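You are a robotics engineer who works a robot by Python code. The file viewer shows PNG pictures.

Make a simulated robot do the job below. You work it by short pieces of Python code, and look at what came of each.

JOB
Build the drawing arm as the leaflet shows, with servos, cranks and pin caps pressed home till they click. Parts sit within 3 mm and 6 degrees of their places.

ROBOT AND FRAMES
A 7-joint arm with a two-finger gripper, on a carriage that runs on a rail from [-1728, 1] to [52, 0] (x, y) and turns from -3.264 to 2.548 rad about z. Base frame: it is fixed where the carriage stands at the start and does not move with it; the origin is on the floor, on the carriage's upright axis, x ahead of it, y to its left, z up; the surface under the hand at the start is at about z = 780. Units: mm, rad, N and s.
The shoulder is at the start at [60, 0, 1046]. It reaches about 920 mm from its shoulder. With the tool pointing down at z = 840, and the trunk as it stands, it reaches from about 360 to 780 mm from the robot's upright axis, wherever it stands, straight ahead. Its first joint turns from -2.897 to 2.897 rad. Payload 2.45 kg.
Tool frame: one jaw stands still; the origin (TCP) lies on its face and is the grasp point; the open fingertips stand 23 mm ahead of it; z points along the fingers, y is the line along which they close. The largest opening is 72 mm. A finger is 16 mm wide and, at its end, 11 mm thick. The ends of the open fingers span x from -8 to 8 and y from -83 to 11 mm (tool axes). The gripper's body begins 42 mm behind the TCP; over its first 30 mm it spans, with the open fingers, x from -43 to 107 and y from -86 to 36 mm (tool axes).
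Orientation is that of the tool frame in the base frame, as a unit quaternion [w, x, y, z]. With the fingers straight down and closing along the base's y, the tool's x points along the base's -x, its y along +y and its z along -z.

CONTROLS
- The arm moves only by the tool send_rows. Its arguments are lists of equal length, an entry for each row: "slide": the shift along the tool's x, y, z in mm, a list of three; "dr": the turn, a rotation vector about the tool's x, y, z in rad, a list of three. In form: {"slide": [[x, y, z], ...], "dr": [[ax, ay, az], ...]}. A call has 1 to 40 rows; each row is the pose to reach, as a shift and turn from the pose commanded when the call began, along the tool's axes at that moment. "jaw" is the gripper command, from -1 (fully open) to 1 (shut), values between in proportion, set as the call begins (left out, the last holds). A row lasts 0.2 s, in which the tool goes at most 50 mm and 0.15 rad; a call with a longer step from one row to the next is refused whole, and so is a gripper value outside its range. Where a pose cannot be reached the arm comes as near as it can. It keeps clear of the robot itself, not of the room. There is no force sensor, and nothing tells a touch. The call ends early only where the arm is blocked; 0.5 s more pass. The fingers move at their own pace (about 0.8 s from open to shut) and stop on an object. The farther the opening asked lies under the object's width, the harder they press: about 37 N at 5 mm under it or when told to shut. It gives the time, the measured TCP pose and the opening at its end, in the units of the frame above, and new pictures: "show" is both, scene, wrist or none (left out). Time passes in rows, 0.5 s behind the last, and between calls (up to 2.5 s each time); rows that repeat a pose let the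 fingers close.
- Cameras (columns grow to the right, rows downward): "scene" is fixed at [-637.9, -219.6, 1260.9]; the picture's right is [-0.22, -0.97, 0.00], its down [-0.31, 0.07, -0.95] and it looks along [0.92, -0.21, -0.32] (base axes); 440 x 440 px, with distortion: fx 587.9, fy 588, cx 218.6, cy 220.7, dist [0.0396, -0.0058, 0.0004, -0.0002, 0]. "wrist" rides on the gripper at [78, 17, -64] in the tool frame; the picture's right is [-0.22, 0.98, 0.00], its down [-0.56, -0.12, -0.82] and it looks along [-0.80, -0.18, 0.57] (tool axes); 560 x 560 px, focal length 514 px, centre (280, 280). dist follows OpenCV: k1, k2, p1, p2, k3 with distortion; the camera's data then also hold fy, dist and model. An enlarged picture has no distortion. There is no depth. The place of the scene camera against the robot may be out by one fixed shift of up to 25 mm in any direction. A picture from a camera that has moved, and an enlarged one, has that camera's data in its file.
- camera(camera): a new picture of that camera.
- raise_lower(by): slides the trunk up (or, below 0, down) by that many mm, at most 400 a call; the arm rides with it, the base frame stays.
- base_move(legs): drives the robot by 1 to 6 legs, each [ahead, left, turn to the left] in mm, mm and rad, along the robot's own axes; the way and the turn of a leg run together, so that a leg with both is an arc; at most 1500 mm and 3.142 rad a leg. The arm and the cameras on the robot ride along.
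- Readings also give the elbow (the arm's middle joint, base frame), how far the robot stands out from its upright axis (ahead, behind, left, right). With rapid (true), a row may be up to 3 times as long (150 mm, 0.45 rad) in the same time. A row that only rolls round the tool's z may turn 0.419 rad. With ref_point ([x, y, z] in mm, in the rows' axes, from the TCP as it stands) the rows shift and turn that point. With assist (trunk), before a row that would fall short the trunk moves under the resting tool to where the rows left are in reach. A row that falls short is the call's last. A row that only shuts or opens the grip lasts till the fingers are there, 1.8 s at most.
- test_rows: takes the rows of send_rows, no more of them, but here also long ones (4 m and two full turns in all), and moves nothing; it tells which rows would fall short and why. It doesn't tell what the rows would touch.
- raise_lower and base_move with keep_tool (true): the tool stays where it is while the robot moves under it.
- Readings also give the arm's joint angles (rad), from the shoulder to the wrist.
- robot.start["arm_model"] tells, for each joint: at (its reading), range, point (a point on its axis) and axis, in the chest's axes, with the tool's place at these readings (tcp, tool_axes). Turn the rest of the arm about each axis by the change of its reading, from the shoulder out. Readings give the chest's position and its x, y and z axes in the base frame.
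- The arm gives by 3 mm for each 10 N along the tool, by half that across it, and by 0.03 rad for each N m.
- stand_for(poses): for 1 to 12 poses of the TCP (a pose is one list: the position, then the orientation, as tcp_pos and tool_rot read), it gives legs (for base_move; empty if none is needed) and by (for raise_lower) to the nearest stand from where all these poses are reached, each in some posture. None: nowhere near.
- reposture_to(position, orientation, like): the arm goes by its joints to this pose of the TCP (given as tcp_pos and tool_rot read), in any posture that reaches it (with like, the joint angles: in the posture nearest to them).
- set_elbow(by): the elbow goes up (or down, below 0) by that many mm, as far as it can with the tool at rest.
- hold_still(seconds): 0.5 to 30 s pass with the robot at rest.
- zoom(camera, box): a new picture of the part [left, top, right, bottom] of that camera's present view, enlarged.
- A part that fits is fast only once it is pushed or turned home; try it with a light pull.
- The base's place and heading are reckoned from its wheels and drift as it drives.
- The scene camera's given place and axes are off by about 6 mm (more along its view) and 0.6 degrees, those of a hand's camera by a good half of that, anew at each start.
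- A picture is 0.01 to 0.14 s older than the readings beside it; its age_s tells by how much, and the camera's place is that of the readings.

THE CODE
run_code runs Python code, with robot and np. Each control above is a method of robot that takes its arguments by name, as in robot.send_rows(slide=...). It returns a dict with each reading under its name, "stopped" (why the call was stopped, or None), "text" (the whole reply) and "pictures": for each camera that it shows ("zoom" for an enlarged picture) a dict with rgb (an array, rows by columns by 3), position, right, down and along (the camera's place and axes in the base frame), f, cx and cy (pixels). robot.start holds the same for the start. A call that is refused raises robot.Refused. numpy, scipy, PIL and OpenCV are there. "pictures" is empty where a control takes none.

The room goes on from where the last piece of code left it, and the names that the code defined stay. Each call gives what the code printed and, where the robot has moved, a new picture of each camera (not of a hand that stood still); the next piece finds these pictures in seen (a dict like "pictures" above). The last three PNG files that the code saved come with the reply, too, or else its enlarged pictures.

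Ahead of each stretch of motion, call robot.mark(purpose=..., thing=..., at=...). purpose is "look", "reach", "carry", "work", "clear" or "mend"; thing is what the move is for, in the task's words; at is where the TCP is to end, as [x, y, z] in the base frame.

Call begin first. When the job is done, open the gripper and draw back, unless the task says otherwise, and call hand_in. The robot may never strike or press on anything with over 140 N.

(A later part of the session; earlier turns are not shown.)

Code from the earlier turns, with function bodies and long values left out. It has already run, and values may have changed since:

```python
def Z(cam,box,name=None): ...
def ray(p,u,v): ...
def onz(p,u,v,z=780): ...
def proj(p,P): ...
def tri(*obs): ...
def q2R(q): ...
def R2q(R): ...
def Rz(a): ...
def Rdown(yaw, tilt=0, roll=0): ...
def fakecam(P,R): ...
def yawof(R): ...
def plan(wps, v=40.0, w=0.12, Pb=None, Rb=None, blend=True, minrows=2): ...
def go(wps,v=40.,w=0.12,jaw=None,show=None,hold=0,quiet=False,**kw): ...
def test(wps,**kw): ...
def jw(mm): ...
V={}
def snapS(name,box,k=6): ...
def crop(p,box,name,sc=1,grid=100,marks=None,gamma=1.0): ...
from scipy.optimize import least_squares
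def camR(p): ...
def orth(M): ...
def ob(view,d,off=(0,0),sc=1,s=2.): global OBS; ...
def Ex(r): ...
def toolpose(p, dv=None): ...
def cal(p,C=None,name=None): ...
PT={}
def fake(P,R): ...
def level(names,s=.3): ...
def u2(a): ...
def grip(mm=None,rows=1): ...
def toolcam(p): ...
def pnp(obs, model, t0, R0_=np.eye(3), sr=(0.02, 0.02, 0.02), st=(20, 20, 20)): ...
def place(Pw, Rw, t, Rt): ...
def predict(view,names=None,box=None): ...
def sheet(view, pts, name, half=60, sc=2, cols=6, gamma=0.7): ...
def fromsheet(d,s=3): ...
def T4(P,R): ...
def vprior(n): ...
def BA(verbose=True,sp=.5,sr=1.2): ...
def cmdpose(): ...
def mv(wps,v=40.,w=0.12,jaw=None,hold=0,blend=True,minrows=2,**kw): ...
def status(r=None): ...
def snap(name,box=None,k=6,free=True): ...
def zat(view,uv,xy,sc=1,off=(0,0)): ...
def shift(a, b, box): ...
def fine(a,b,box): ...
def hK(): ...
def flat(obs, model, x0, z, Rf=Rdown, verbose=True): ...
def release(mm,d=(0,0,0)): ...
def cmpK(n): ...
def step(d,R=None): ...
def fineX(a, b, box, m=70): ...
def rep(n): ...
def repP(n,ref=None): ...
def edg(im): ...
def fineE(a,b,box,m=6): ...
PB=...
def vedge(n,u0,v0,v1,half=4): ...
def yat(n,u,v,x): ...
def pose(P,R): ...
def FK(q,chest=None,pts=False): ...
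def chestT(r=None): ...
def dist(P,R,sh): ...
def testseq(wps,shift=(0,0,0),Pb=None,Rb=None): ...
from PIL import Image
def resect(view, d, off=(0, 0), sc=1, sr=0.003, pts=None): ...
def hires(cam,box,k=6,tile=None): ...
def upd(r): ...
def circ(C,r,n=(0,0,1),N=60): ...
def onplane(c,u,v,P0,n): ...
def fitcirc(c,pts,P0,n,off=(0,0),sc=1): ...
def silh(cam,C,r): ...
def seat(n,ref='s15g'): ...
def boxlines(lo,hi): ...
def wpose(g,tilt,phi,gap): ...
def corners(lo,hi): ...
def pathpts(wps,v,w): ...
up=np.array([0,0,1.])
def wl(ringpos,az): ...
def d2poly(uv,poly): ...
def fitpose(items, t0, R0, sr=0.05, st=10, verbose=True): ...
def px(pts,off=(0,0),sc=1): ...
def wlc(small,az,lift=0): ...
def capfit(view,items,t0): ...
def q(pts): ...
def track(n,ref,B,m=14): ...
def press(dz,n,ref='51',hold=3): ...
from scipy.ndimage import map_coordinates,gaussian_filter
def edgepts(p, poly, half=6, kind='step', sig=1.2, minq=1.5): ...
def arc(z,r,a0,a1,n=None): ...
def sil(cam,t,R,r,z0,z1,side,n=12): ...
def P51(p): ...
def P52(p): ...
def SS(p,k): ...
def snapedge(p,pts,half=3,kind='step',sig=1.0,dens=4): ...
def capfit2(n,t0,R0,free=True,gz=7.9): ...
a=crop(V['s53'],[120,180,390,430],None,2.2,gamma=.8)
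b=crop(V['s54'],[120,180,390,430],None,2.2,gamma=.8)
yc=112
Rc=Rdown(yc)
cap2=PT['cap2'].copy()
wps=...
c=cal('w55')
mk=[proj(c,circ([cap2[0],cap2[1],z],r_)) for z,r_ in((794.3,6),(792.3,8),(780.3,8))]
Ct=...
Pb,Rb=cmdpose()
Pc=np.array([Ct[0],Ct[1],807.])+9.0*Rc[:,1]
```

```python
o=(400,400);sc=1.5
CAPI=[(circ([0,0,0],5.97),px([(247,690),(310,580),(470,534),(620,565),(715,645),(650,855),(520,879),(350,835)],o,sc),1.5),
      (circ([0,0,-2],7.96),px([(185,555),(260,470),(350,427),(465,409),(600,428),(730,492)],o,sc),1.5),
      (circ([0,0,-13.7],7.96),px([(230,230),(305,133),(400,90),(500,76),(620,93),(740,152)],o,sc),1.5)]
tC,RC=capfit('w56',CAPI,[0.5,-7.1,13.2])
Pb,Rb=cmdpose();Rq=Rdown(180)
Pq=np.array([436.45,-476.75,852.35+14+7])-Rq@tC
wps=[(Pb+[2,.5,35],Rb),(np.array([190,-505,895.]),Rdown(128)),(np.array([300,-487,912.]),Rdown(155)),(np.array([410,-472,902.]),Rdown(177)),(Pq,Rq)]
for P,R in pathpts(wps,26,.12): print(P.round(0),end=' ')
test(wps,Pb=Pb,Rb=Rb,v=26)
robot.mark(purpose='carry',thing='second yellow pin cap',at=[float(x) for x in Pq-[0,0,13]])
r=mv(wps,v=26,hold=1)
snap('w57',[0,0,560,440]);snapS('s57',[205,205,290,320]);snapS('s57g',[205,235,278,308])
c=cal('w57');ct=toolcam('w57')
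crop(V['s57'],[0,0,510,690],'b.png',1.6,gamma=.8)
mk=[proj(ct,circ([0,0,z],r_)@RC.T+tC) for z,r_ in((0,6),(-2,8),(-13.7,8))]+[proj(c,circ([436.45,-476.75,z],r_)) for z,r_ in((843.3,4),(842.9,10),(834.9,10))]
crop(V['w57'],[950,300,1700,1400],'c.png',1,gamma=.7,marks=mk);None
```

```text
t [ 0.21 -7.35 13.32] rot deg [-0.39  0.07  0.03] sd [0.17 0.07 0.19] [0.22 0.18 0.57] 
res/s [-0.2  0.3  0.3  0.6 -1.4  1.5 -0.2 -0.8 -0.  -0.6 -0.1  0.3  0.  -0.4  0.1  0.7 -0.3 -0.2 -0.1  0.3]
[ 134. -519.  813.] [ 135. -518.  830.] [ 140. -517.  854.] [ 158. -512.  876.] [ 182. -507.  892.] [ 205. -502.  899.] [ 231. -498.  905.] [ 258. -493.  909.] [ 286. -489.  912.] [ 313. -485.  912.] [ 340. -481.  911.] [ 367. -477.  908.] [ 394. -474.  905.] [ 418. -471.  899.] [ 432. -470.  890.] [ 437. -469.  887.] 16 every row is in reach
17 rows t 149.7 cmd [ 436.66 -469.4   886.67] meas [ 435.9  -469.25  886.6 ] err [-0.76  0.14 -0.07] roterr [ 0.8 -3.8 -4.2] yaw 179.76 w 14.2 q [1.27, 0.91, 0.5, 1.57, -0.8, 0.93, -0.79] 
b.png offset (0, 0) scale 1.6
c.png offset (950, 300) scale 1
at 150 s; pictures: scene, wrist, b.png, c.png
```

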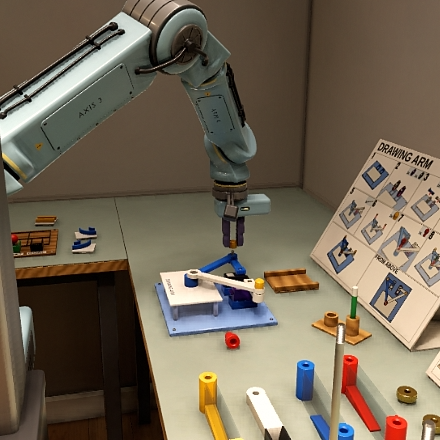

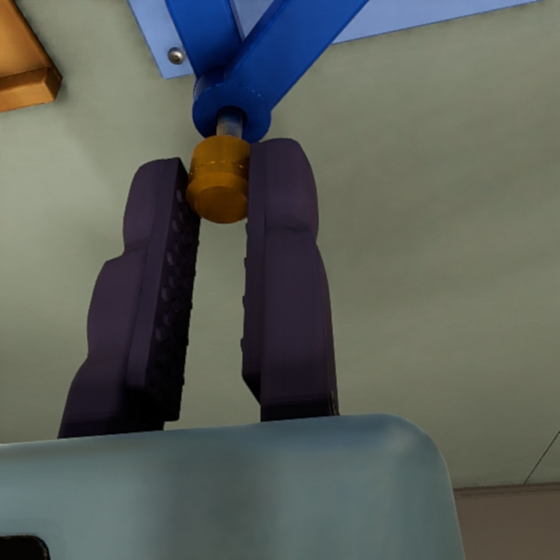

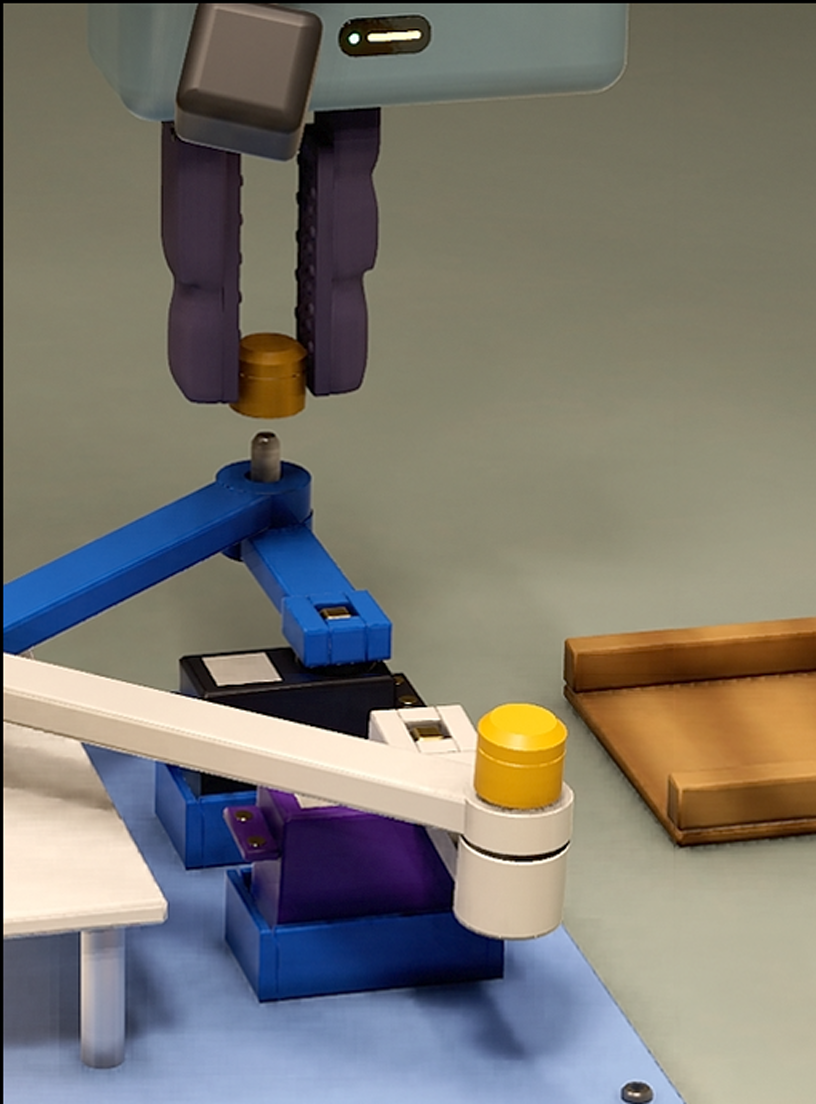

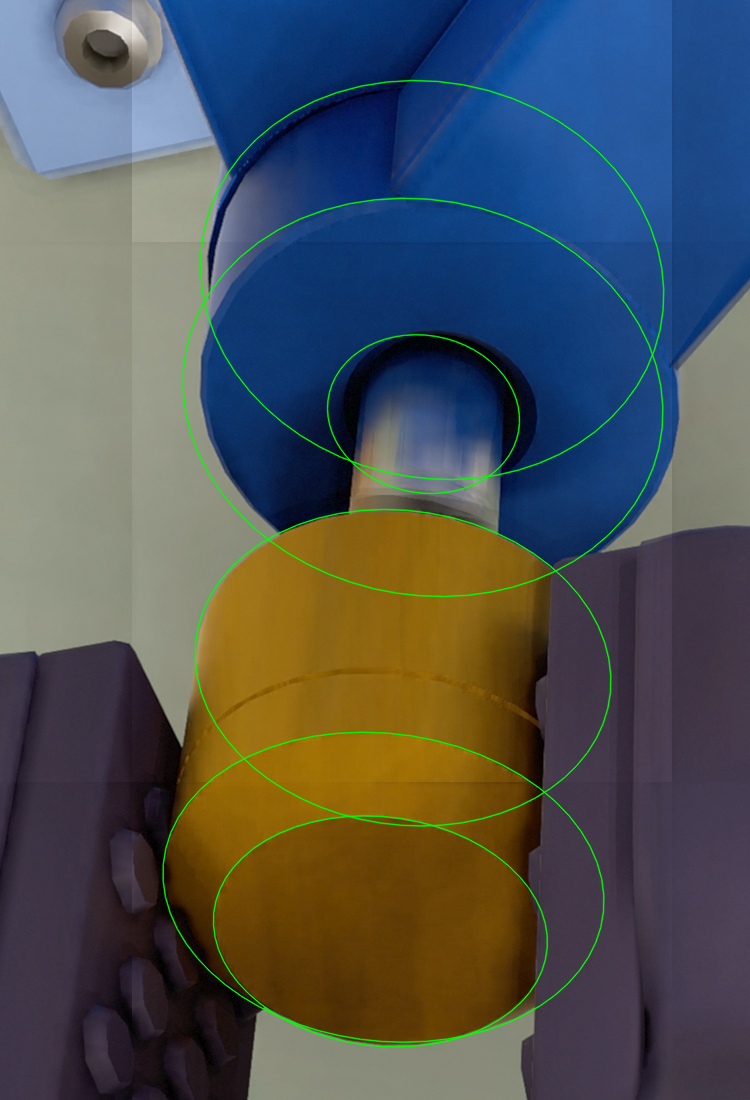

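```python
o=(950,300)
DI=[(circ([0,0,-.4],9.97),px([(201,370),(215,450),(275,527),(610,547),(660,490),(679,410),(240,268),(330,213)],o),2),(circ([0,0,0],4),px([(344,405),(372,350),(435,330),(505,355),(537,418)],o),2)]
tD,RD=fitpose([(c,)+i for i in DI],np.array([436.45,-476.75,843.3]),np.eye(3),sr=.004,st=.6)
def pinfit(cam,L,R_,x0,z):
    f=lambda y:[np.mean([d2poly(np.array(p),proj(cam,sil(cam,np.array([x0,y[0],z]),np.eye(3),2.98,-20,20,s_,2)+[x0,y[0],z])) for p in pts]) for s_,pts in zip((1,-1),(L,R_))]
    a=least_squares(f,[-476.7]);f2=lambda y:[np.mean([d2poly(np.array(p),proj(cam,sil(cam,np.array([x0,y[0],z]),np.eye(3),2.98,-20,20,s_,2)+[x0,y[0],z])) for p in pts]) for s_,pts in zip((-1,1),(L,R_))]
    b=least_squares(f2,[-476.7]);s=a if a.cost<b.cost else b;print('pin y',s.x,s.fun)
pinfit(c,px([(357,410),(349,510)],o),px([(503,420),(498,528)],o),tD[0],848)
print('cap top',c['P']+c['R']@tC,'cap bottom',c['P']+c['R']@(tC+RC@[0,0,-14]),'tool',c['P'],c['R'][2]*1e3)
crop(V['s57'],[125,195,215,345],'b.png',7,gamma=.75)
crop(V['s57'],[270,425,380,600],'a.png',6,gamma=1.1);None
```

```text
t [ 436.26 -475.93  843.55] rot deg [ 0.08 -0.05 -0.  ] sd [0.21 0.09 0.29] [0.22 0.22 0.23] 
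res/s [-0.2  0.2 -0.4  0.9  0.9 -0.5  1.3 -1.   0.3  0.4  0.5  0.1  0. ]
pin y [-476.37] [ 0.97 -0.96]
cap top [ 435.96 -476.66  873.31] cap bottom [ 436.03 -476.58  859.31] tool [ 436.15 -469.3   886.62] [  -3.91   -0.59 -999.99]
b.png offset (125, 195) scale 7
a.png offset (270, 425) scale 6
at 150 s; pictures: b.png, a.png
```

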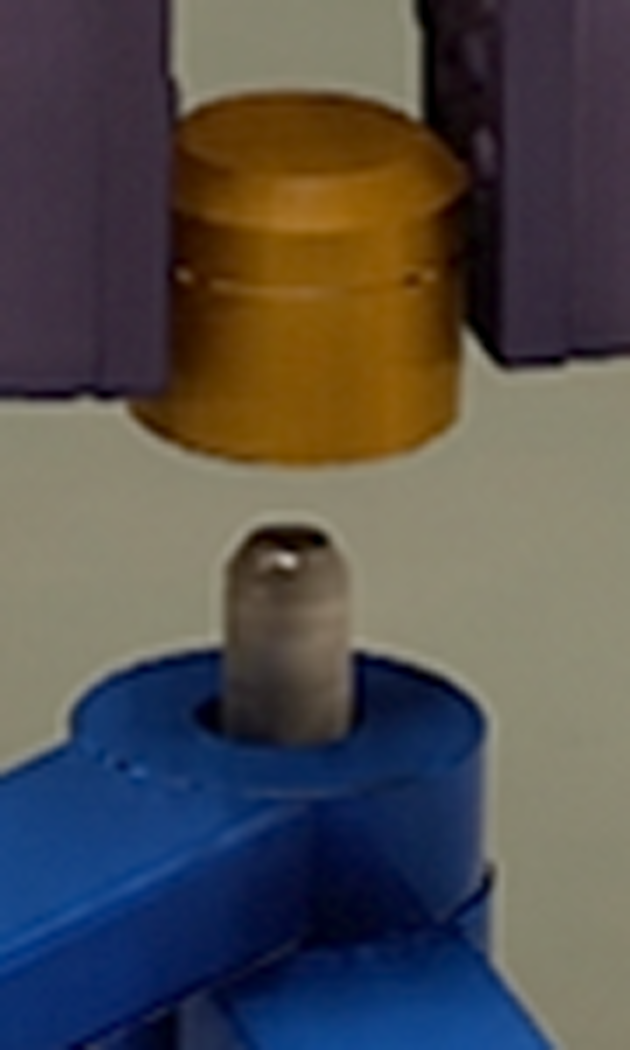

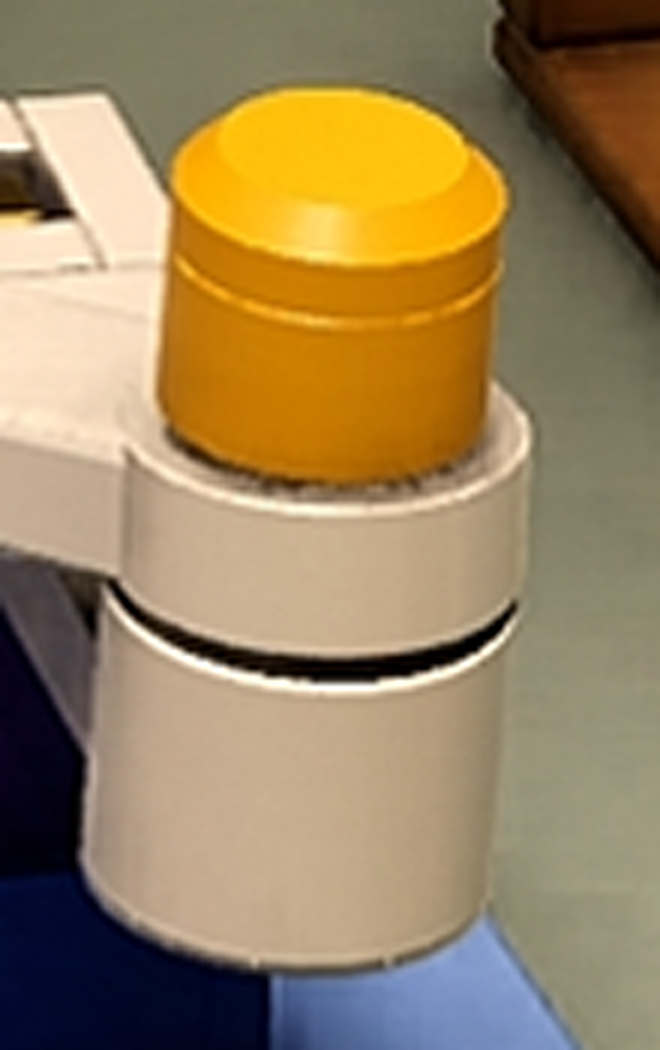

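```python
def rowedges(p,y0,y1,xl,xr,half=3):
    # left/right silhouette x per row (gradient centroid), xl/xr: (x at y0, x at y1)
    im=gaussian_filter(p['rgb'].astype(np.float32),(.7,.3,0));out=[]
    for y in range(y0,y1+1):
        f=(y-y0)/(y1-y0);row=[y+.5]
        for a,b in(xl,xr):
            x=a+(b-a)*f;i=int(round(x));g=np.linalg.norm(np.diff(im[y,i-half-2:i+half+2],axis=0),axis=1);xs=np.arange(i-half-1,i+half+2)
            k=np.argmax(g*np.exp(-.5*((xs-x)/2)**2));k=np.clip(k,2,len(g)-3);w=np.clip(g[k-2:k+3]-.3*g[k],0,None);row.append(w@xs[k-2:k+3]/w.sum())
        out.append(row)
    return np.array(out)
def lineinfo(e,name):
    m=(e[:,1]+e[:,2])/2;a=np.polyfit(e[:,0],m,1);print(name,'mid %.2f at y %.1f'%(m.mean(),e[:,0].mean()),'slope %.4f'%a[0],'L %.4f R %.4f'%(np.polyfit(e[:,0],e[:,1],1)[0],np.polyfit(e[:,0],e[:,2],1)[0]),'w %.2f'%(e[:,2]-e[:,1]).mean(),'rms %.2f'%np.std(m-np.polyval(a,e[:,0])));return m.mean(),e[:,0].mean()
res_=[]
for k in range(3):
    snapS('tmp',[205,205,290,320]);p=V['tmp']
    eb=rowedges(p,531,566,(270+101/6,270+82/6),(270+514/6,270+497/6));ec=rowedges(p,460,486,(270+170/6,270+158/6),(270+508/6,270+494/6))
    b=lineinfo(eb,'boss');a=lineinfo(ec,'cap');print('joining slope %.4f'%((a[0]-b[0])/(a[1]-b[1])))
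print(eb[::4].round(1));print(ec[::4].round(1))
```

```text
boss mid 319.00 at y 549.0 slope -0.0696 L -0.0903 R -0.0489 w 68.44 rms 0.26
cap mid 324.90 at y 473.5 slope -0.0826 L -0.0875 R -0.0777 w 55.08 rms 0.15
joining slope -0.0781
boss mid 319.01 at y 549.0 slope -0.0696 L -0.0905 R -0.0488 w 68.46 rms 0.27
cap mid 324.90 at y 473.5 slope -0.0825 L -0.0876 R -0.0774 w 55.07 rms 0.15
joining slope -0.0780
boss mid 318.98 at y 549.0 slope -0.0692 L -0.0904 R -0.0479 w 68.41 rms 0.24
cap mid 324.90 at y 473.5 slope -0.0830 L -0.0875 R -0.0785 w 55.08 rms 0.15
joining slope -0.0783
[[531.5 286.4 353. ]
 [535.5 286.4 354. ]
 [539.5 285.5 354. ]
 [543.5 285.5 353.8]
 [547.5 284.1 353.7]
 [551.5 284.5 353.5]
 [555.5 284.4 353.1]
 [559.5 283.8 352.7]
 [563.5 283.6 352.2]]
[[460.5 298.5 354. ]
 [464.5 298.1 352.4]
 [468.5 297.6 353.2]
 [472.5 297.5 353. ]
 [476.5 297.  352.3]
 [480.5 296.7 352. ]
 [484.5 296.4 351.6]]
at 150 s; pictures: 2271_zoom.png, 2272_zoom.png, 2273_zoom.png
```

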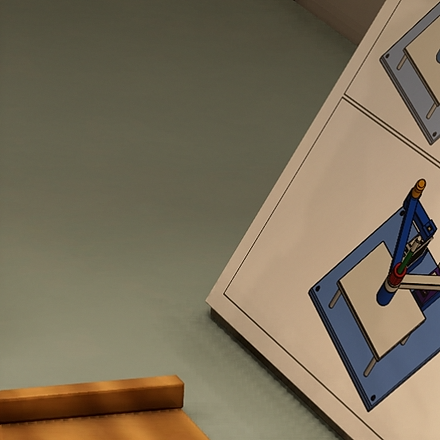

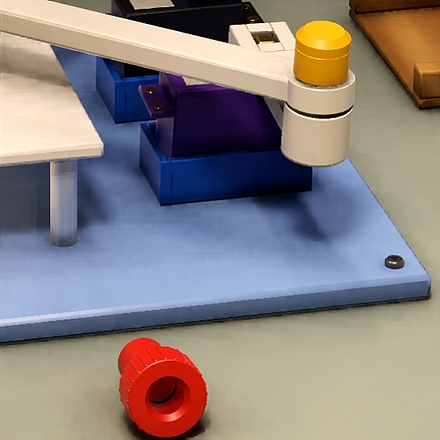

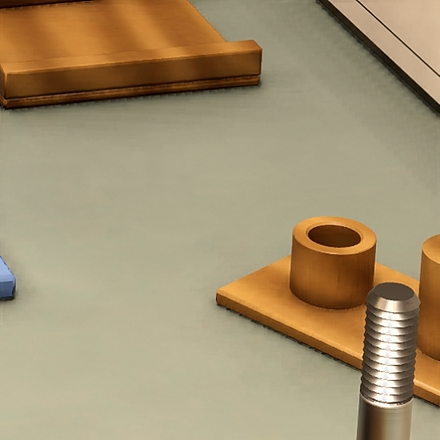

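```python
Pb,Rb=cmdpose()
r=mv([(Pb+[.2,.25,-5],Rb),(Pb+[.2,.25,-12],Rb)],v=4,hold=2)
snap('w58',[100,0,400,280],free=False);snapS('s58',[205,220,278,293])
r=release(30,Rb[:,1]*1.2)
snap('w59',[100,0,400,280]);snapS('s59',[205,220,278,293]);snapS('s59g',[205,235,278,308]);seat('s59g')
a=crop(V['w58'],[350,400,1100,1400],None,.8,gamma=.65);b=crop(V['w59'],[350,400,1100,1400],None,.8,gamma=.65);Image.fromarray(np.hstack([a,b])).save('a.png')
a=crop(V['s58'],[110,110,230,290],None,5,gamma=.7);b=crop(V['s59'],[110,110,230,290],None,5,gamma=.7);Image.fromarray(np.hstack([a,b])).save('b.png')
```

```text
7 rows t 151.2 cmd [ 436.86 -469.15  874.67] meas [ 435.96 -469.09  875.03] err [-0.9   0.06  0.36] roterr [ 0.1 -4.4 -4.5] yaw 179.74 w 14.2 q [1.27, 0.92, 0.49, 1.58, -0.8, 0.91, -0.77] 
t 151.7 cmd [ 436.86 -467.95  874.67] meas [ 436.13 -468.17  876.44] err [-0.73 -0.22  1.77] roterr [ 0.2 -4.8 -4.1] yaw 179.77 w 29.5 q [1.26, 0.92, 0.49, 1.58, -0.8, 0.91, -0.77] 
K {'dots': [-16.15, 20.0, 0.32], 'tab': [-5.64, 20.0, 0.32], 'label': [0.04, 0.04, 0.99], 'sock': [0.0, 0.24, 0.86]}
P {'dots': [4.36, -2.41, 0.62], 'tab': [3.92, -2.55, 0.51], 'label': [-14.06, 10.15, 0.5], 'corner': [-15.43, 10.56, 0.35], 'sock': [0.01, 0.14, 0.88]}
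None offset (350, 400) scale 0.8
None offset (350, 400) scale 0.8
None offset (110, 110) scale 5
None offset (110, 110) scale 5
at 152 s; pictures: scene, wrist, a.png, b.png
```

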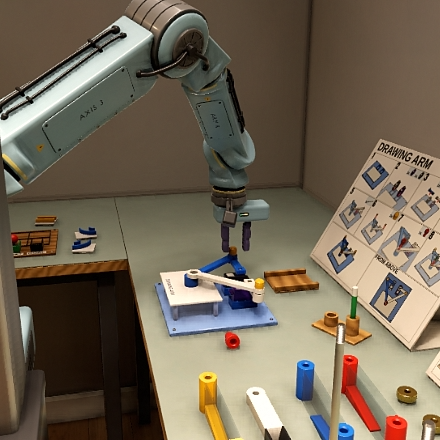

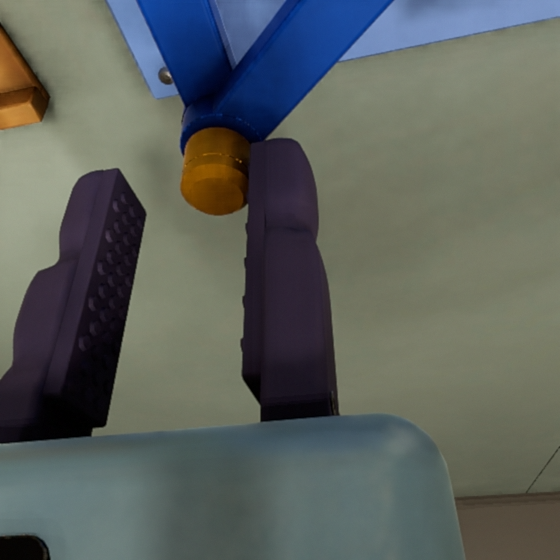

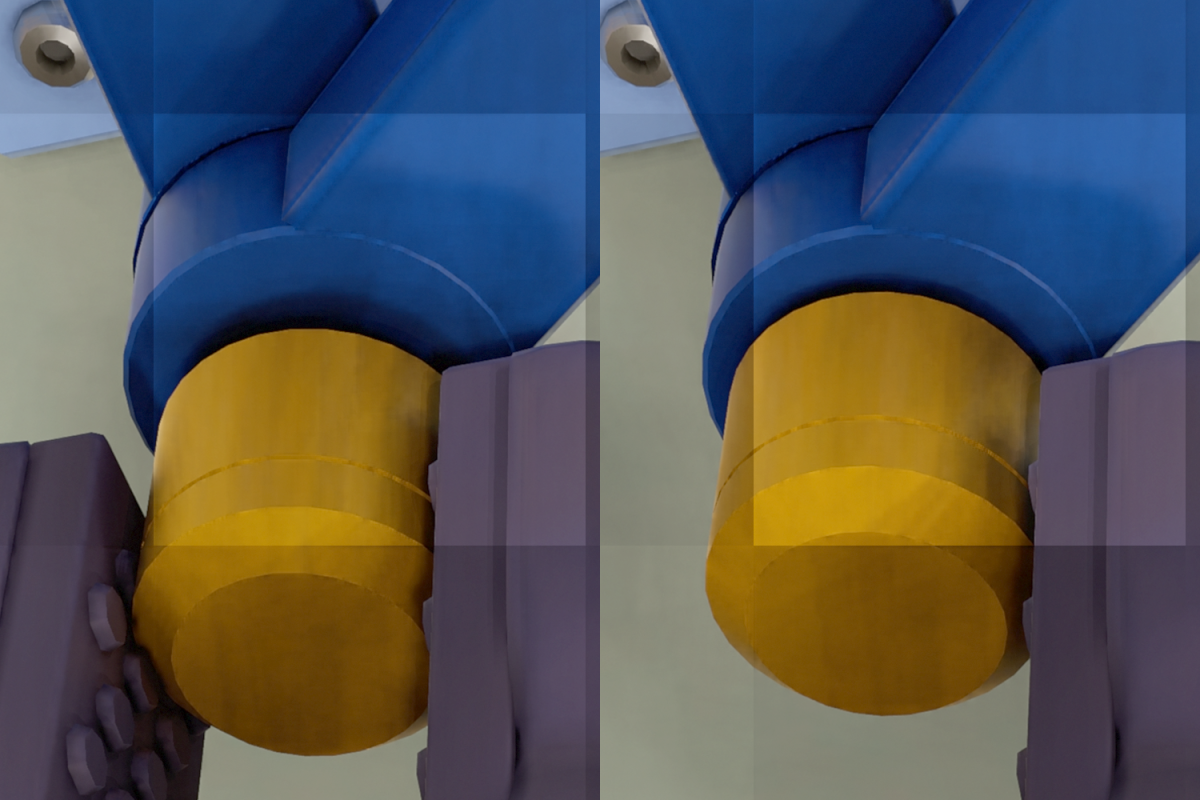

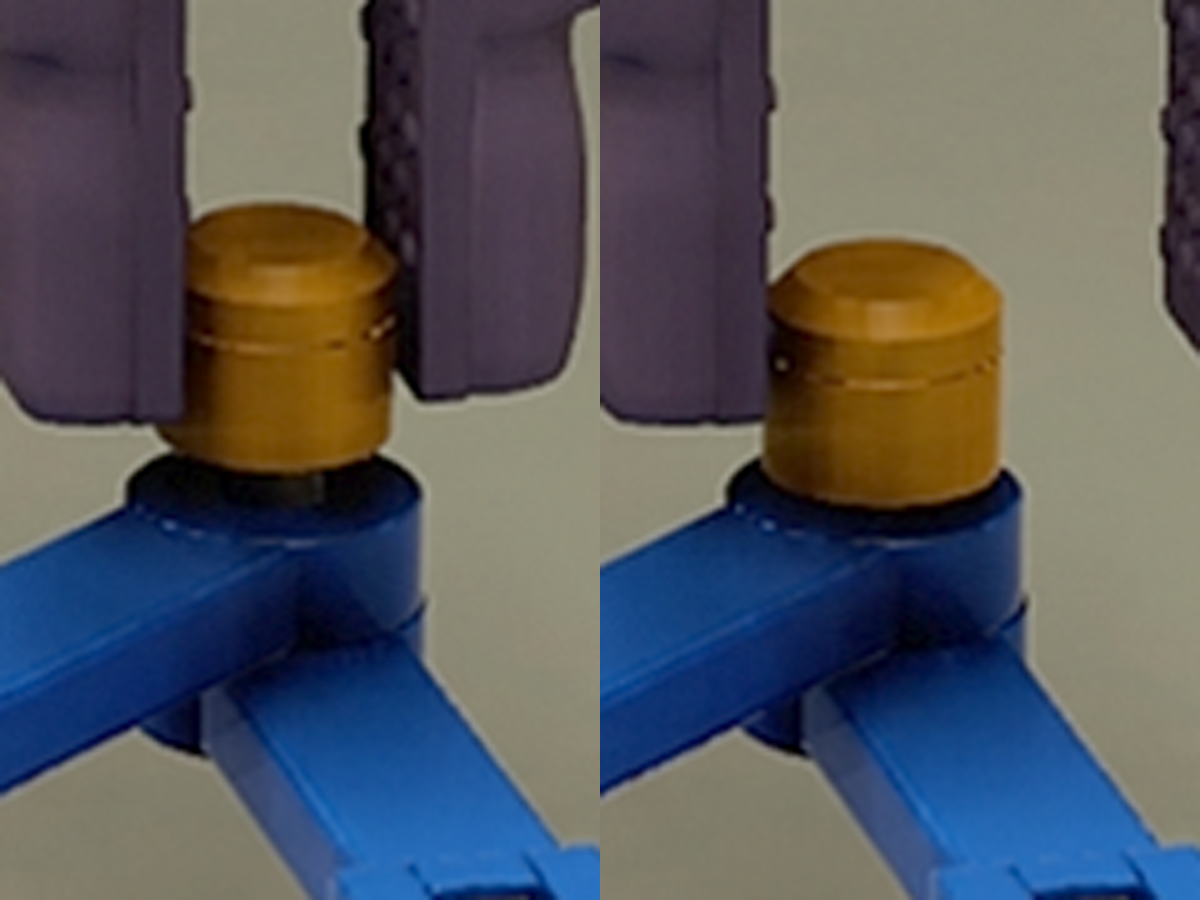

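```python
e=rowedges(V['s57'],280,290,(125+224/7,)*2,(125+352/7,)*2);lineinfo(e,'pin s57 (row-90 in s59)')
e=rowedges(V['s59'],195,202,(110+163/5,)*2,(110+401/5,)*2);lineinfo(e,'cap s59');print(e.round(1))
c=cal('w59');o=(350,400);sc=.8
def q(pts): return px([(u-600,v) for u,v in pts],o,sc)
p=V['w59']
EW=dict(capbot=snapedge(p,q([(738,365),(775,323),(830,299),(890,292),(950,303),(1005,334),(1035,362)]),4,'step',1.2,8),
 bev=snapedge(p,q([(712,545),(750,500),(800,475),(865,466),(930,477),(990,503),(1025,535)]),4,'step',1.2,8),
 top=snapedge(p,q([(790,550),(860,532),(930,545),(990,590),(1006,635),(980,685),(930,709),(880,715),(820,704)]),4,'step',1.2,8),
 capL=snapedge(p,q([(730,385),(709,550)]),4,'step',1.2,8),
 disc=snapedge(p,q([(722,432),(706,405),(702,365),(706,335)]),4,'step',1.2,8),
 disc2=snapedge(p,q([(735,290),(770,257),(820,234),(850,227)]),4,'step',1.2,8))
tD2,_=fitpose([(c,circ([0,0,-.4],9.97),np.vstack([EW['disc'],EW['disc2']]),1.5),(c,circ([0,0,0],9.6),q([(950,240),(1020,268),(1075,320)]),2)],np.array([436.26,-475.93,843.55]),np.eye(3),sr=.002,st=1,verbose=False)
tK,RK=fitpose([(c,circ([0,0,0],5.97),EW['top'],1.5),(c,circ([0,0,-2],7.96),EW['bev'],1.5),(c,circ([0,0,-13.7],7.96),EW['capbot'],1.5)],tD2+[0,0,16],np.eye(3),sr=.03,st=3,verbose=False)
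print('disc',tD2,'cap top',tK,'rel',tK-tD2,'axis',RK[:,2]*1e3,'mid-bore rel',tK+RK@[0,0,-10]-tD2,'pin rel disc (w57)',-476.37+475.93)
kt=c['R'].T@(tK-c['P']);print(kt,c['P'])
```

```text
pin s57 (row-90 in s59) mid 166.09 at y 285.5 slope 0.0070 L -0.0583 R 0.0723 w 18.52 rms 0.29
cap s59 mid 165.91 at y 199.0 slope -0.1309 L -0.2349 R -0.0269 w 47.58 rms 0.22
[[195.5 142.6 189.8]
 [196.5 142.5 189.8]
 [197.5 142.5 189.7]
 [198.5 142.5 189.7]
 [199.5 142.5 189.7]
 [200.5 142.5 189.7]
 [201.5 140.8 189.6]
 [202.5 141.  189.6]]
disc [ 435.32 -476.05  845.32] cap top [ 436.   -476.91  859.84] rel [ 0.68 -0.86 14.52] axis [   0.71    2.2  1000.  ] mid-bore rel [ 0.68 -0.89  4.52] pin rel disc (w57) -0.4399999999999977
[ 0.41 -8.81 16.02] [ 436.37 -468.09  875.85]
at 152 s; pictures: none, as the robot has not moved
```

```python
robot.mark(purpose='work',thing='second yellow pin cap',at=[float(x) for x in cmdpose()[0]])
WB2={'captop':[660,1180,760,1310],'capbev':[560,960,800,1030],'capbot':[600,750,830,810],'disc':[520,670,680,770],'linkedge':[1000,740,1100,840],'crank':[440,420,520,620],'screw':[350,400,440,520]}
def look(n,ref,B=WB2,m=40):
    snap('w'+n,[100,0,400,280],free=False);snapS('s'+n,[205,220,278,293]);track('w'+n,'w'+ref,B,m)
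r=grip(16.9,rows=2);look('60','59')
SB2={'cap':[160,155,196,215],'link':[175,205,200,250],'hub':[180,275,250,325],'label':[122,317,146,342]}
track('s60','s59',SB2,8)
a=crop(V['w59'],[350,400,1100,1400],None,.8,gamma=.65);b=crop(V['w60'],[350,400,1100,1400],None,.8,gamma=.65);Image.fromarray(np.hstack([a,b])).save('a.png')
a=crop(V['s59'],[110,110,230,290],None,5,gamma=.7);b=crop(V['s60'],[110,110,230,290],None,5,gamma=.7);Image.fromarray(np.hstack([a,b])).save('b.png')
```

```text
t 152.5 cmd [ 436.86 -467.95  874.67] meas [ 436.03 -468.17  876.45] err [-0.83 -0.23  1.78] roterr [ 0.2 -4.9 -4.2] yaw 179.76 w 16.2 q [1.26, 0.92, 0.49, 1.58, -0.8, 0.91, -0.77] 
w60 {'captop': [3.45, -1.95, 0.99], 'capbev': [3.82, -2.06, 0.74], 'capbot': [3.66, -2.14, 0.99], 'disc': [0.06, -1.64, 0.89], 'linkedge': [-6.02, 0.85, 0.92], 'crank': [-5.11, -0.54, 0.97], 'screw': [-4.11, -0.01, 0.93]}
s60 {'cap': [-0.47, 0.0, 0.74], 'link': [-0.07, -0.16, 0.98], 'hub': [-0.01, 0.0, 1.0], 'label': [0.0, 0.0, 1.0]}
None offset (350, 400) scale 0.8
None offset (350, 400) scale 0.8
None offset (110, 110) scale 5
None offset (110, 110) scale 5
at 153 s; pictures: scene, wrist, a.png, b.png
```

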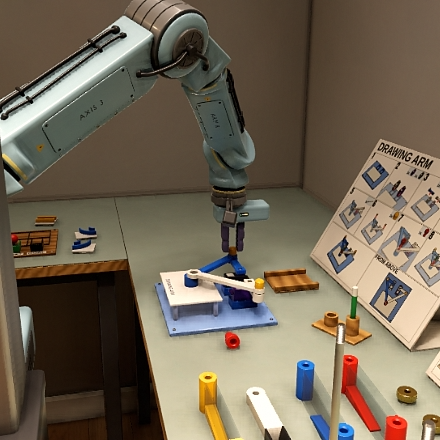

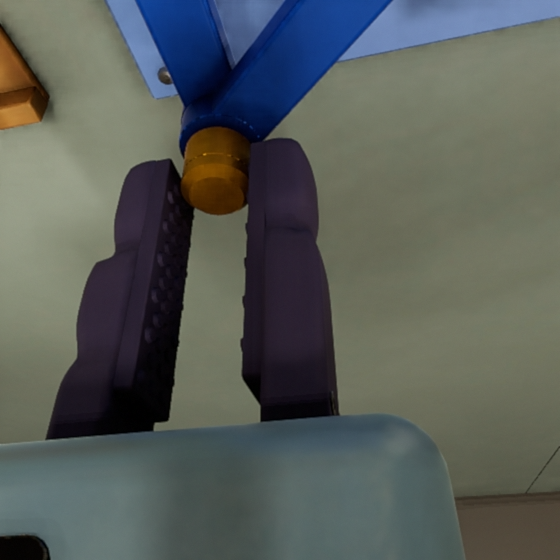

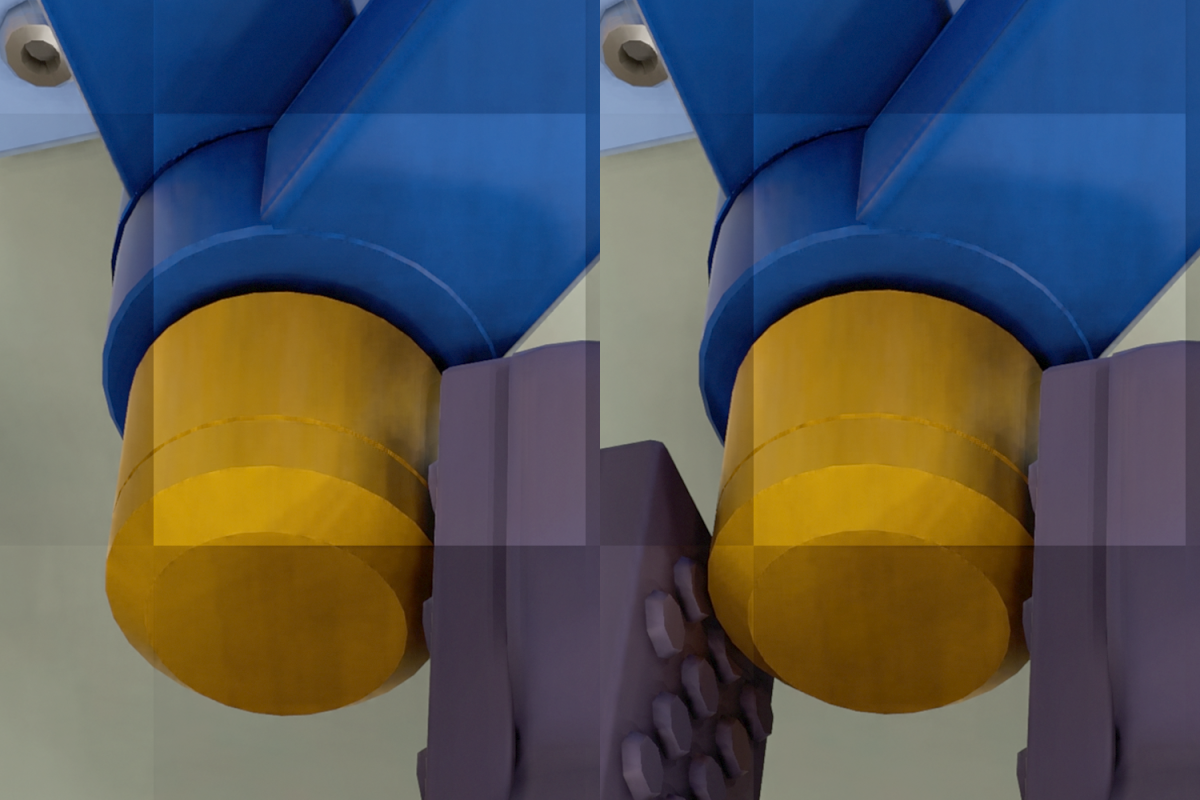

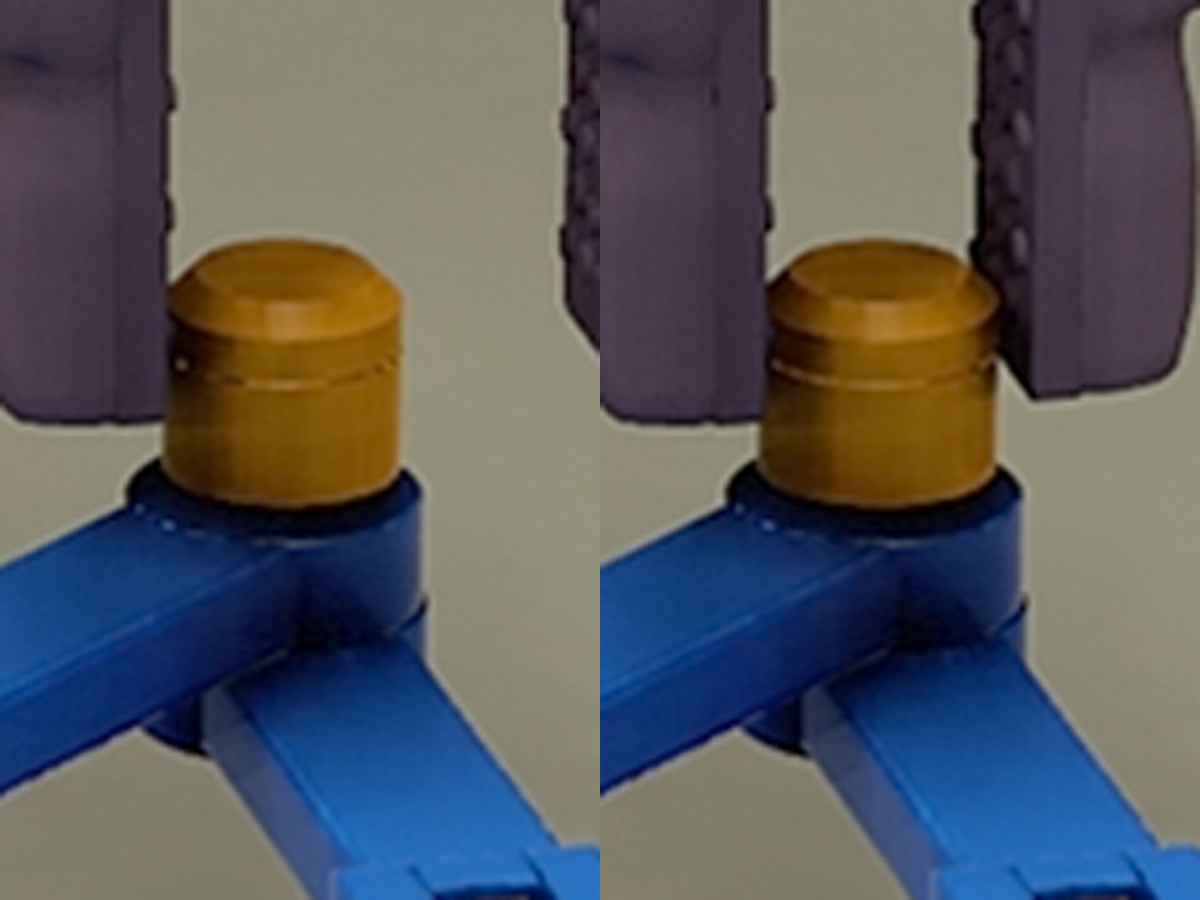

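```python
Pb,Rb=cmdpose()
tgt=Pb+[-.3,-12.2,8.7]
r=mv([(Pb+[0,.7,7],Rb),(Pb+[0,-3.5,10.5],Rb),(tgt,Rb)],v=6,hold=2,jaw=jw(30))
snap('w61',[100,0,400,280]);snapS('s61',[205,220,278,293])
SB2={'cap':[138,182,194,212],'link':[130,210,200,250],'crankdisc':[180,228,202,252],'hub':[180,275,250,325],'label':[122,317,146,342]}
track('s61','s59',SB2,8);track('s60','s59',SB2,8)
crop(V['w61'],[500,200,1500,1200],'a.png',1,gamma=.65);crop(V['s61'],[110,100,240,290],'b.png',5,gamma=.7);None
```

```text
8 rows t 154.2 cmd [ 436.56 -480.15  883.37] meas [ 435.32 -480.63  883.82] err [-1.24 -0.48  0.45] roterr [ 1.3 -4.4 -4. ] yaw 179.77 w 29.6 q [1.27, 0.93, 0.49, 1.54, -0.79, 0.95, -0.82] 
s61 {'cap': [-0.64, 0.03, 0.85], 'link': [-0.08, 0.01, 0.91], 'crankdisc': [0.03, -0.06, 0.99], 'hub': [0.01, -0.0, 1.0], 'label': [0.03, 0.01, 1.0]}
s60 {'cap': [-0.62, 0.15, 0.89], 'link': [-0.03, 0.02, 0.99], 'crankdisc': [0.01, -0.04, 1.0], 'hub': [-0.01, 0.0, 1.0], 'label': [0.0, 0.0, 1.0]}
a.png offset (500, 200) scale 1
b.png offset (110, 100) scale 5
at 154 s; pictures: scene, wrist, a.png, b.png
```

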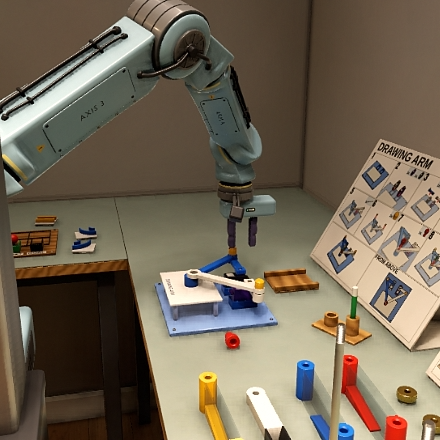

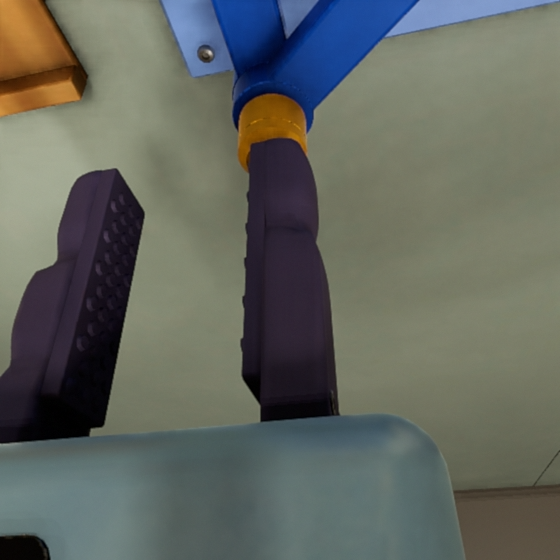

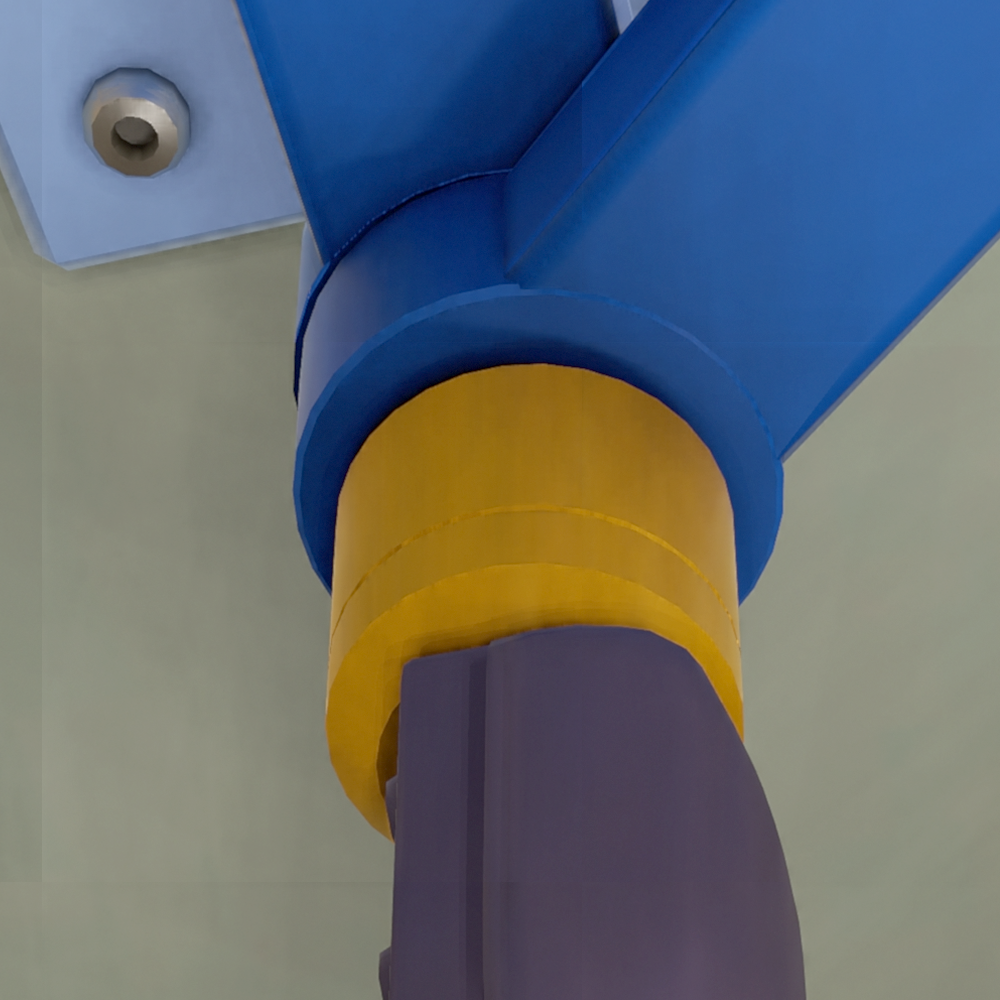

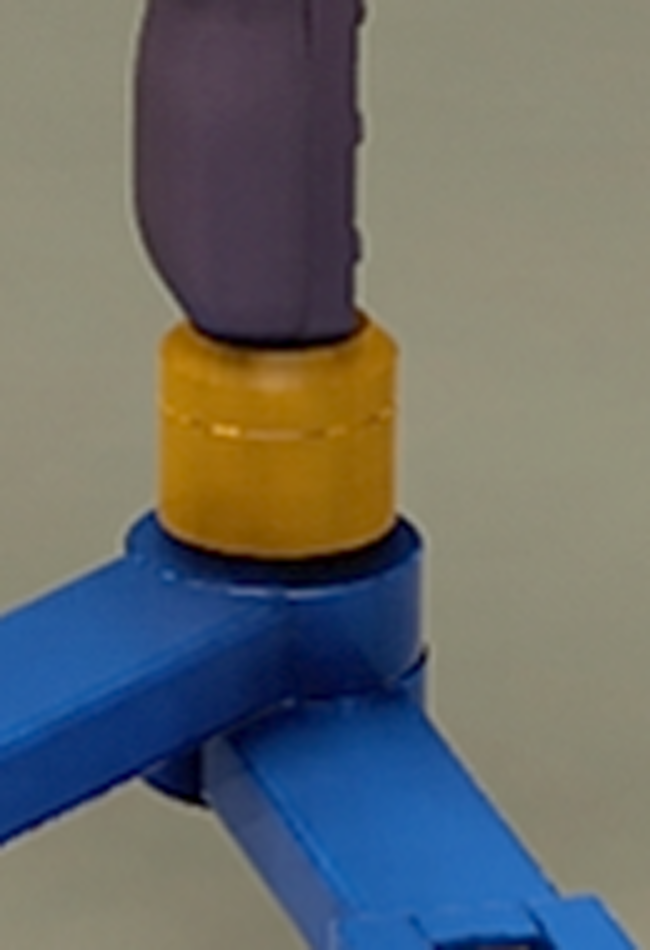

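```python
p=V['w61'];ct=toolcam('w61');o=(500,200)
E1=dict(capbot=snapedge(p,px([(350,465),(395,412),(460,376),(540,364),(620,380),(685,420),(722,475)],o),4,'step',1.2,8),
 bev=snapedge(p,px([(345,660),(385,612),(450,577),(530,563),(620,575),(690,615),(730,680)],o),4,'step',1.2,8),
 low=snapedge(p,px([(326,725),(330,765),(350,803),(385,836)],o),4,'step',1.2,8))
tk,Rk=capfit('w61',[(circ([0,0,-2],7.96),np.vstack([E1['bev'],E1['low']]),1.5),(circ([0,0,-13.7],7.96),E1['capbot'],1.5)],[0.5,3.5,24.8])
SB3={'finger':[132,128,186,162],'cap':[138,182,194,212],'link':[130,215,200,250],'crankdisc':[180,228,202,252],'hub':[180,275,250,325],'label':[122,317,146,342]}
WB3={'capbot':[880,550,1200,640],'capL':[815,700,860,900],'capR':[1215,680,1260,900],'discL':[780,600,830,790],'discR':[1250,600,1300,790],'crank':[790,340,1020,560],'screw':[570,255,700,390]}
def press2(dz,n,ref='61',hold=3,d=(0,0)):
    Pb,Rb=cmdpose();r=mv([(Pb+[d[0],d[1],dz],Rb)],v=1,hold=hold,minrows=1)
    snap('w'+n,[100,0,400,280],free=False);snapS('s'+n,[205,220,278,293])
    track('s'+n,'s'+ref,SB3,14);track('w'+n,'w'+ref,WB3,70)
```

```text
t [-0.    3.85 24.89] rot deg [-0.01 -0.3  -0.08] sd [0.09 0.03 0.12] [0.09 0.08 0.53] 
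res/s [ 0.2 -0.1 -0.2 -0.5 -0.   0.3  0.4 -0.1 -0.3 -0.1  0.1  0.5  0.  -0.3 -0.2 -0.   0.3  0.2 -0.  -0.2 -0.1 -0.2  0.4  0.4 -0.2 -0.3 -0.2 -0.3  0.3
  0.1 -0.2 -0.2 -0.2  0.1  0.3  0.1 -0.1 -0.  -0.1 -0.   0.3  0.3  0.1 -0.3 -0.   0.1  0.4 -0.  -0.3 -0.2 -0.1  0.2  0.2 -0.4 -0.5 -0.2  0.5 -0.
 -0.4 -0.4  0.3 -0.1 -0.3 -0.4  0.1  0.2 -0.1 -0.3  0.   0.3  0.2 -0.1  0.5  0.2 -0.1  0.1  0.3  0.3 -0.1  0.   0.3  0.3 -0.  -0.3 -0.1  0.2  0.1
 -0.1 -0.3  0.1  0.3 -0.  -0.1 -0.3 -0.1  0.2 -0.2 -0.2 -0.4  0.1  0.3 -0.2 -0.2 -0.2 -0.1  0.3 -0.  -0.2 -0.1 -0.1  0.3 -0.  -0.2 -0.1 -0.   0.3
 -0.  -0.2  0.   0.2  0.2 -0.1 -0.1  0.3  0.2  0.1 -0.2  0.4]
at 154 s; pictures: none, as the robot has not moved
```

```python
press2(-1.9,'62')
```

```text
7 rows t 155.7 cmd [ 436.56 -480.15  881.47] meas [ 435.85 -480.61  881.82] err [-0.71 -0.46  0.35] roterr [-0.7 -5.4 -4.3] yaw 179.75 w 29.6 q [1.27, 0.93, 0.49, 1.54, -0.79, 0.95, -0.82] 
s62 {'finger': [0.28, 2.95, 0.94], 'cap': [-0.0, 0.57, 0.96], 'link': [-0.08, 0.18, 0.96], 'crankdisc': [-0.12, 0.23, 0.97], 'hub': [-0.03, -0.04, 1.0], 'label': [0.01, -0.02, 1.0]}
w62 {'capbot': [5.89, 18.72, 0.98], 'capL': [4.85, 20.16, 0.97], 'capR': [6.66, 18.8, 0.93], 'discL': [4.46, 19.26, 0.94], 'discR': [6.73, 18.69, 0.98], 'crank': [4.24, 19.27, 0.95], 'screw': [2.03, 13.29, 0.95]}
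at 156 s; pictures: scene, wrist, 2388_zoom.png, 2389_zoom.png, 2390_zoom.png
```

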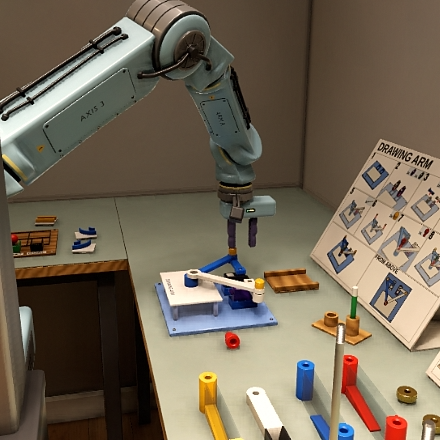

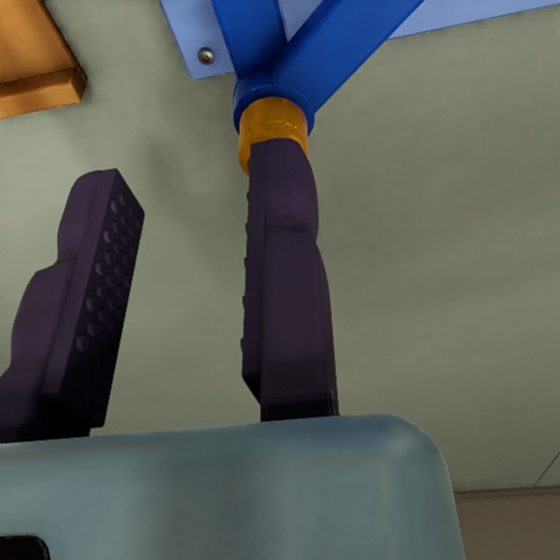

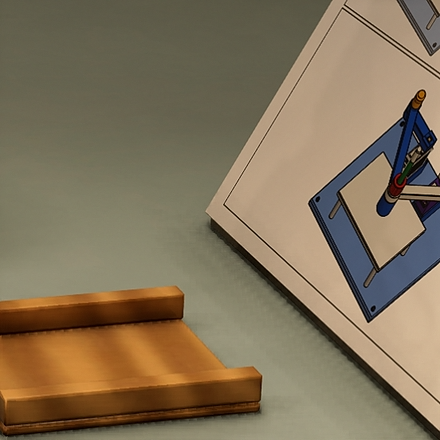

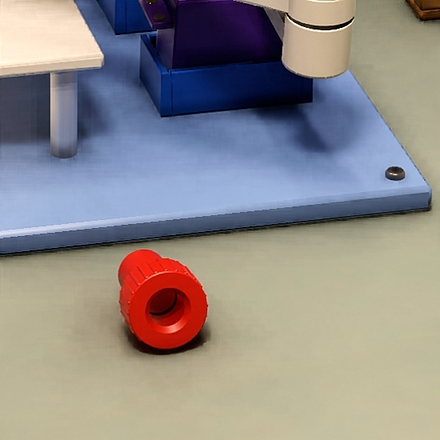

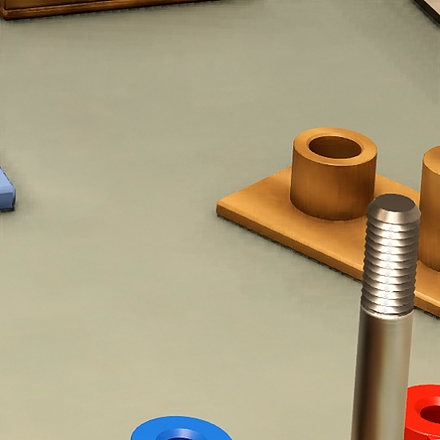

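```python
press2(-.4,'63');crop(V['s63'],[110,100,240,290],'b.png',3,gamma=.7);None
```

```text
5 rows t 156.8 cmd [ 436.56 -480.15  881.07] meas [ 435.7  -480.84  880.5 ] err [-0.86 -0.69 -0.57] roterr [ 0.8 -3.9 -3.8] yaw 179.78 w 29.6 q [1.27, 0.93, 0.49, 1.54, -0.79, 0.94, -0.82] 
s63 {'finger': [0.06, 9.43, 0.95], 'cap': [-4.92, 3.13, 0.93], 'link': [-3.78, 3.0, 0.93], 'crankdisc': [-4.05, 2.12, 0.91], 'hub': [-4.03, -9.84, 0.79], 'label': [-1.86, -5.96, 0.54]}
w63 {'capbot': [15.67, 25.79, 0.35], 'capL': [47.99, 70.0, 0.52], 'capR': [33.64, 70.0, 0.57], 'discL': [37.88, -31.98, 0.5], 'discR': [31.43, 70.0, 0.38], 'crank': [31.91, 70.0, 0.32], 'screw': [-0.82, 36.6, 0.93]}
b.png offset (110, 100) scale 3
at 157 s; pictures: scene, wrist, b.png
```

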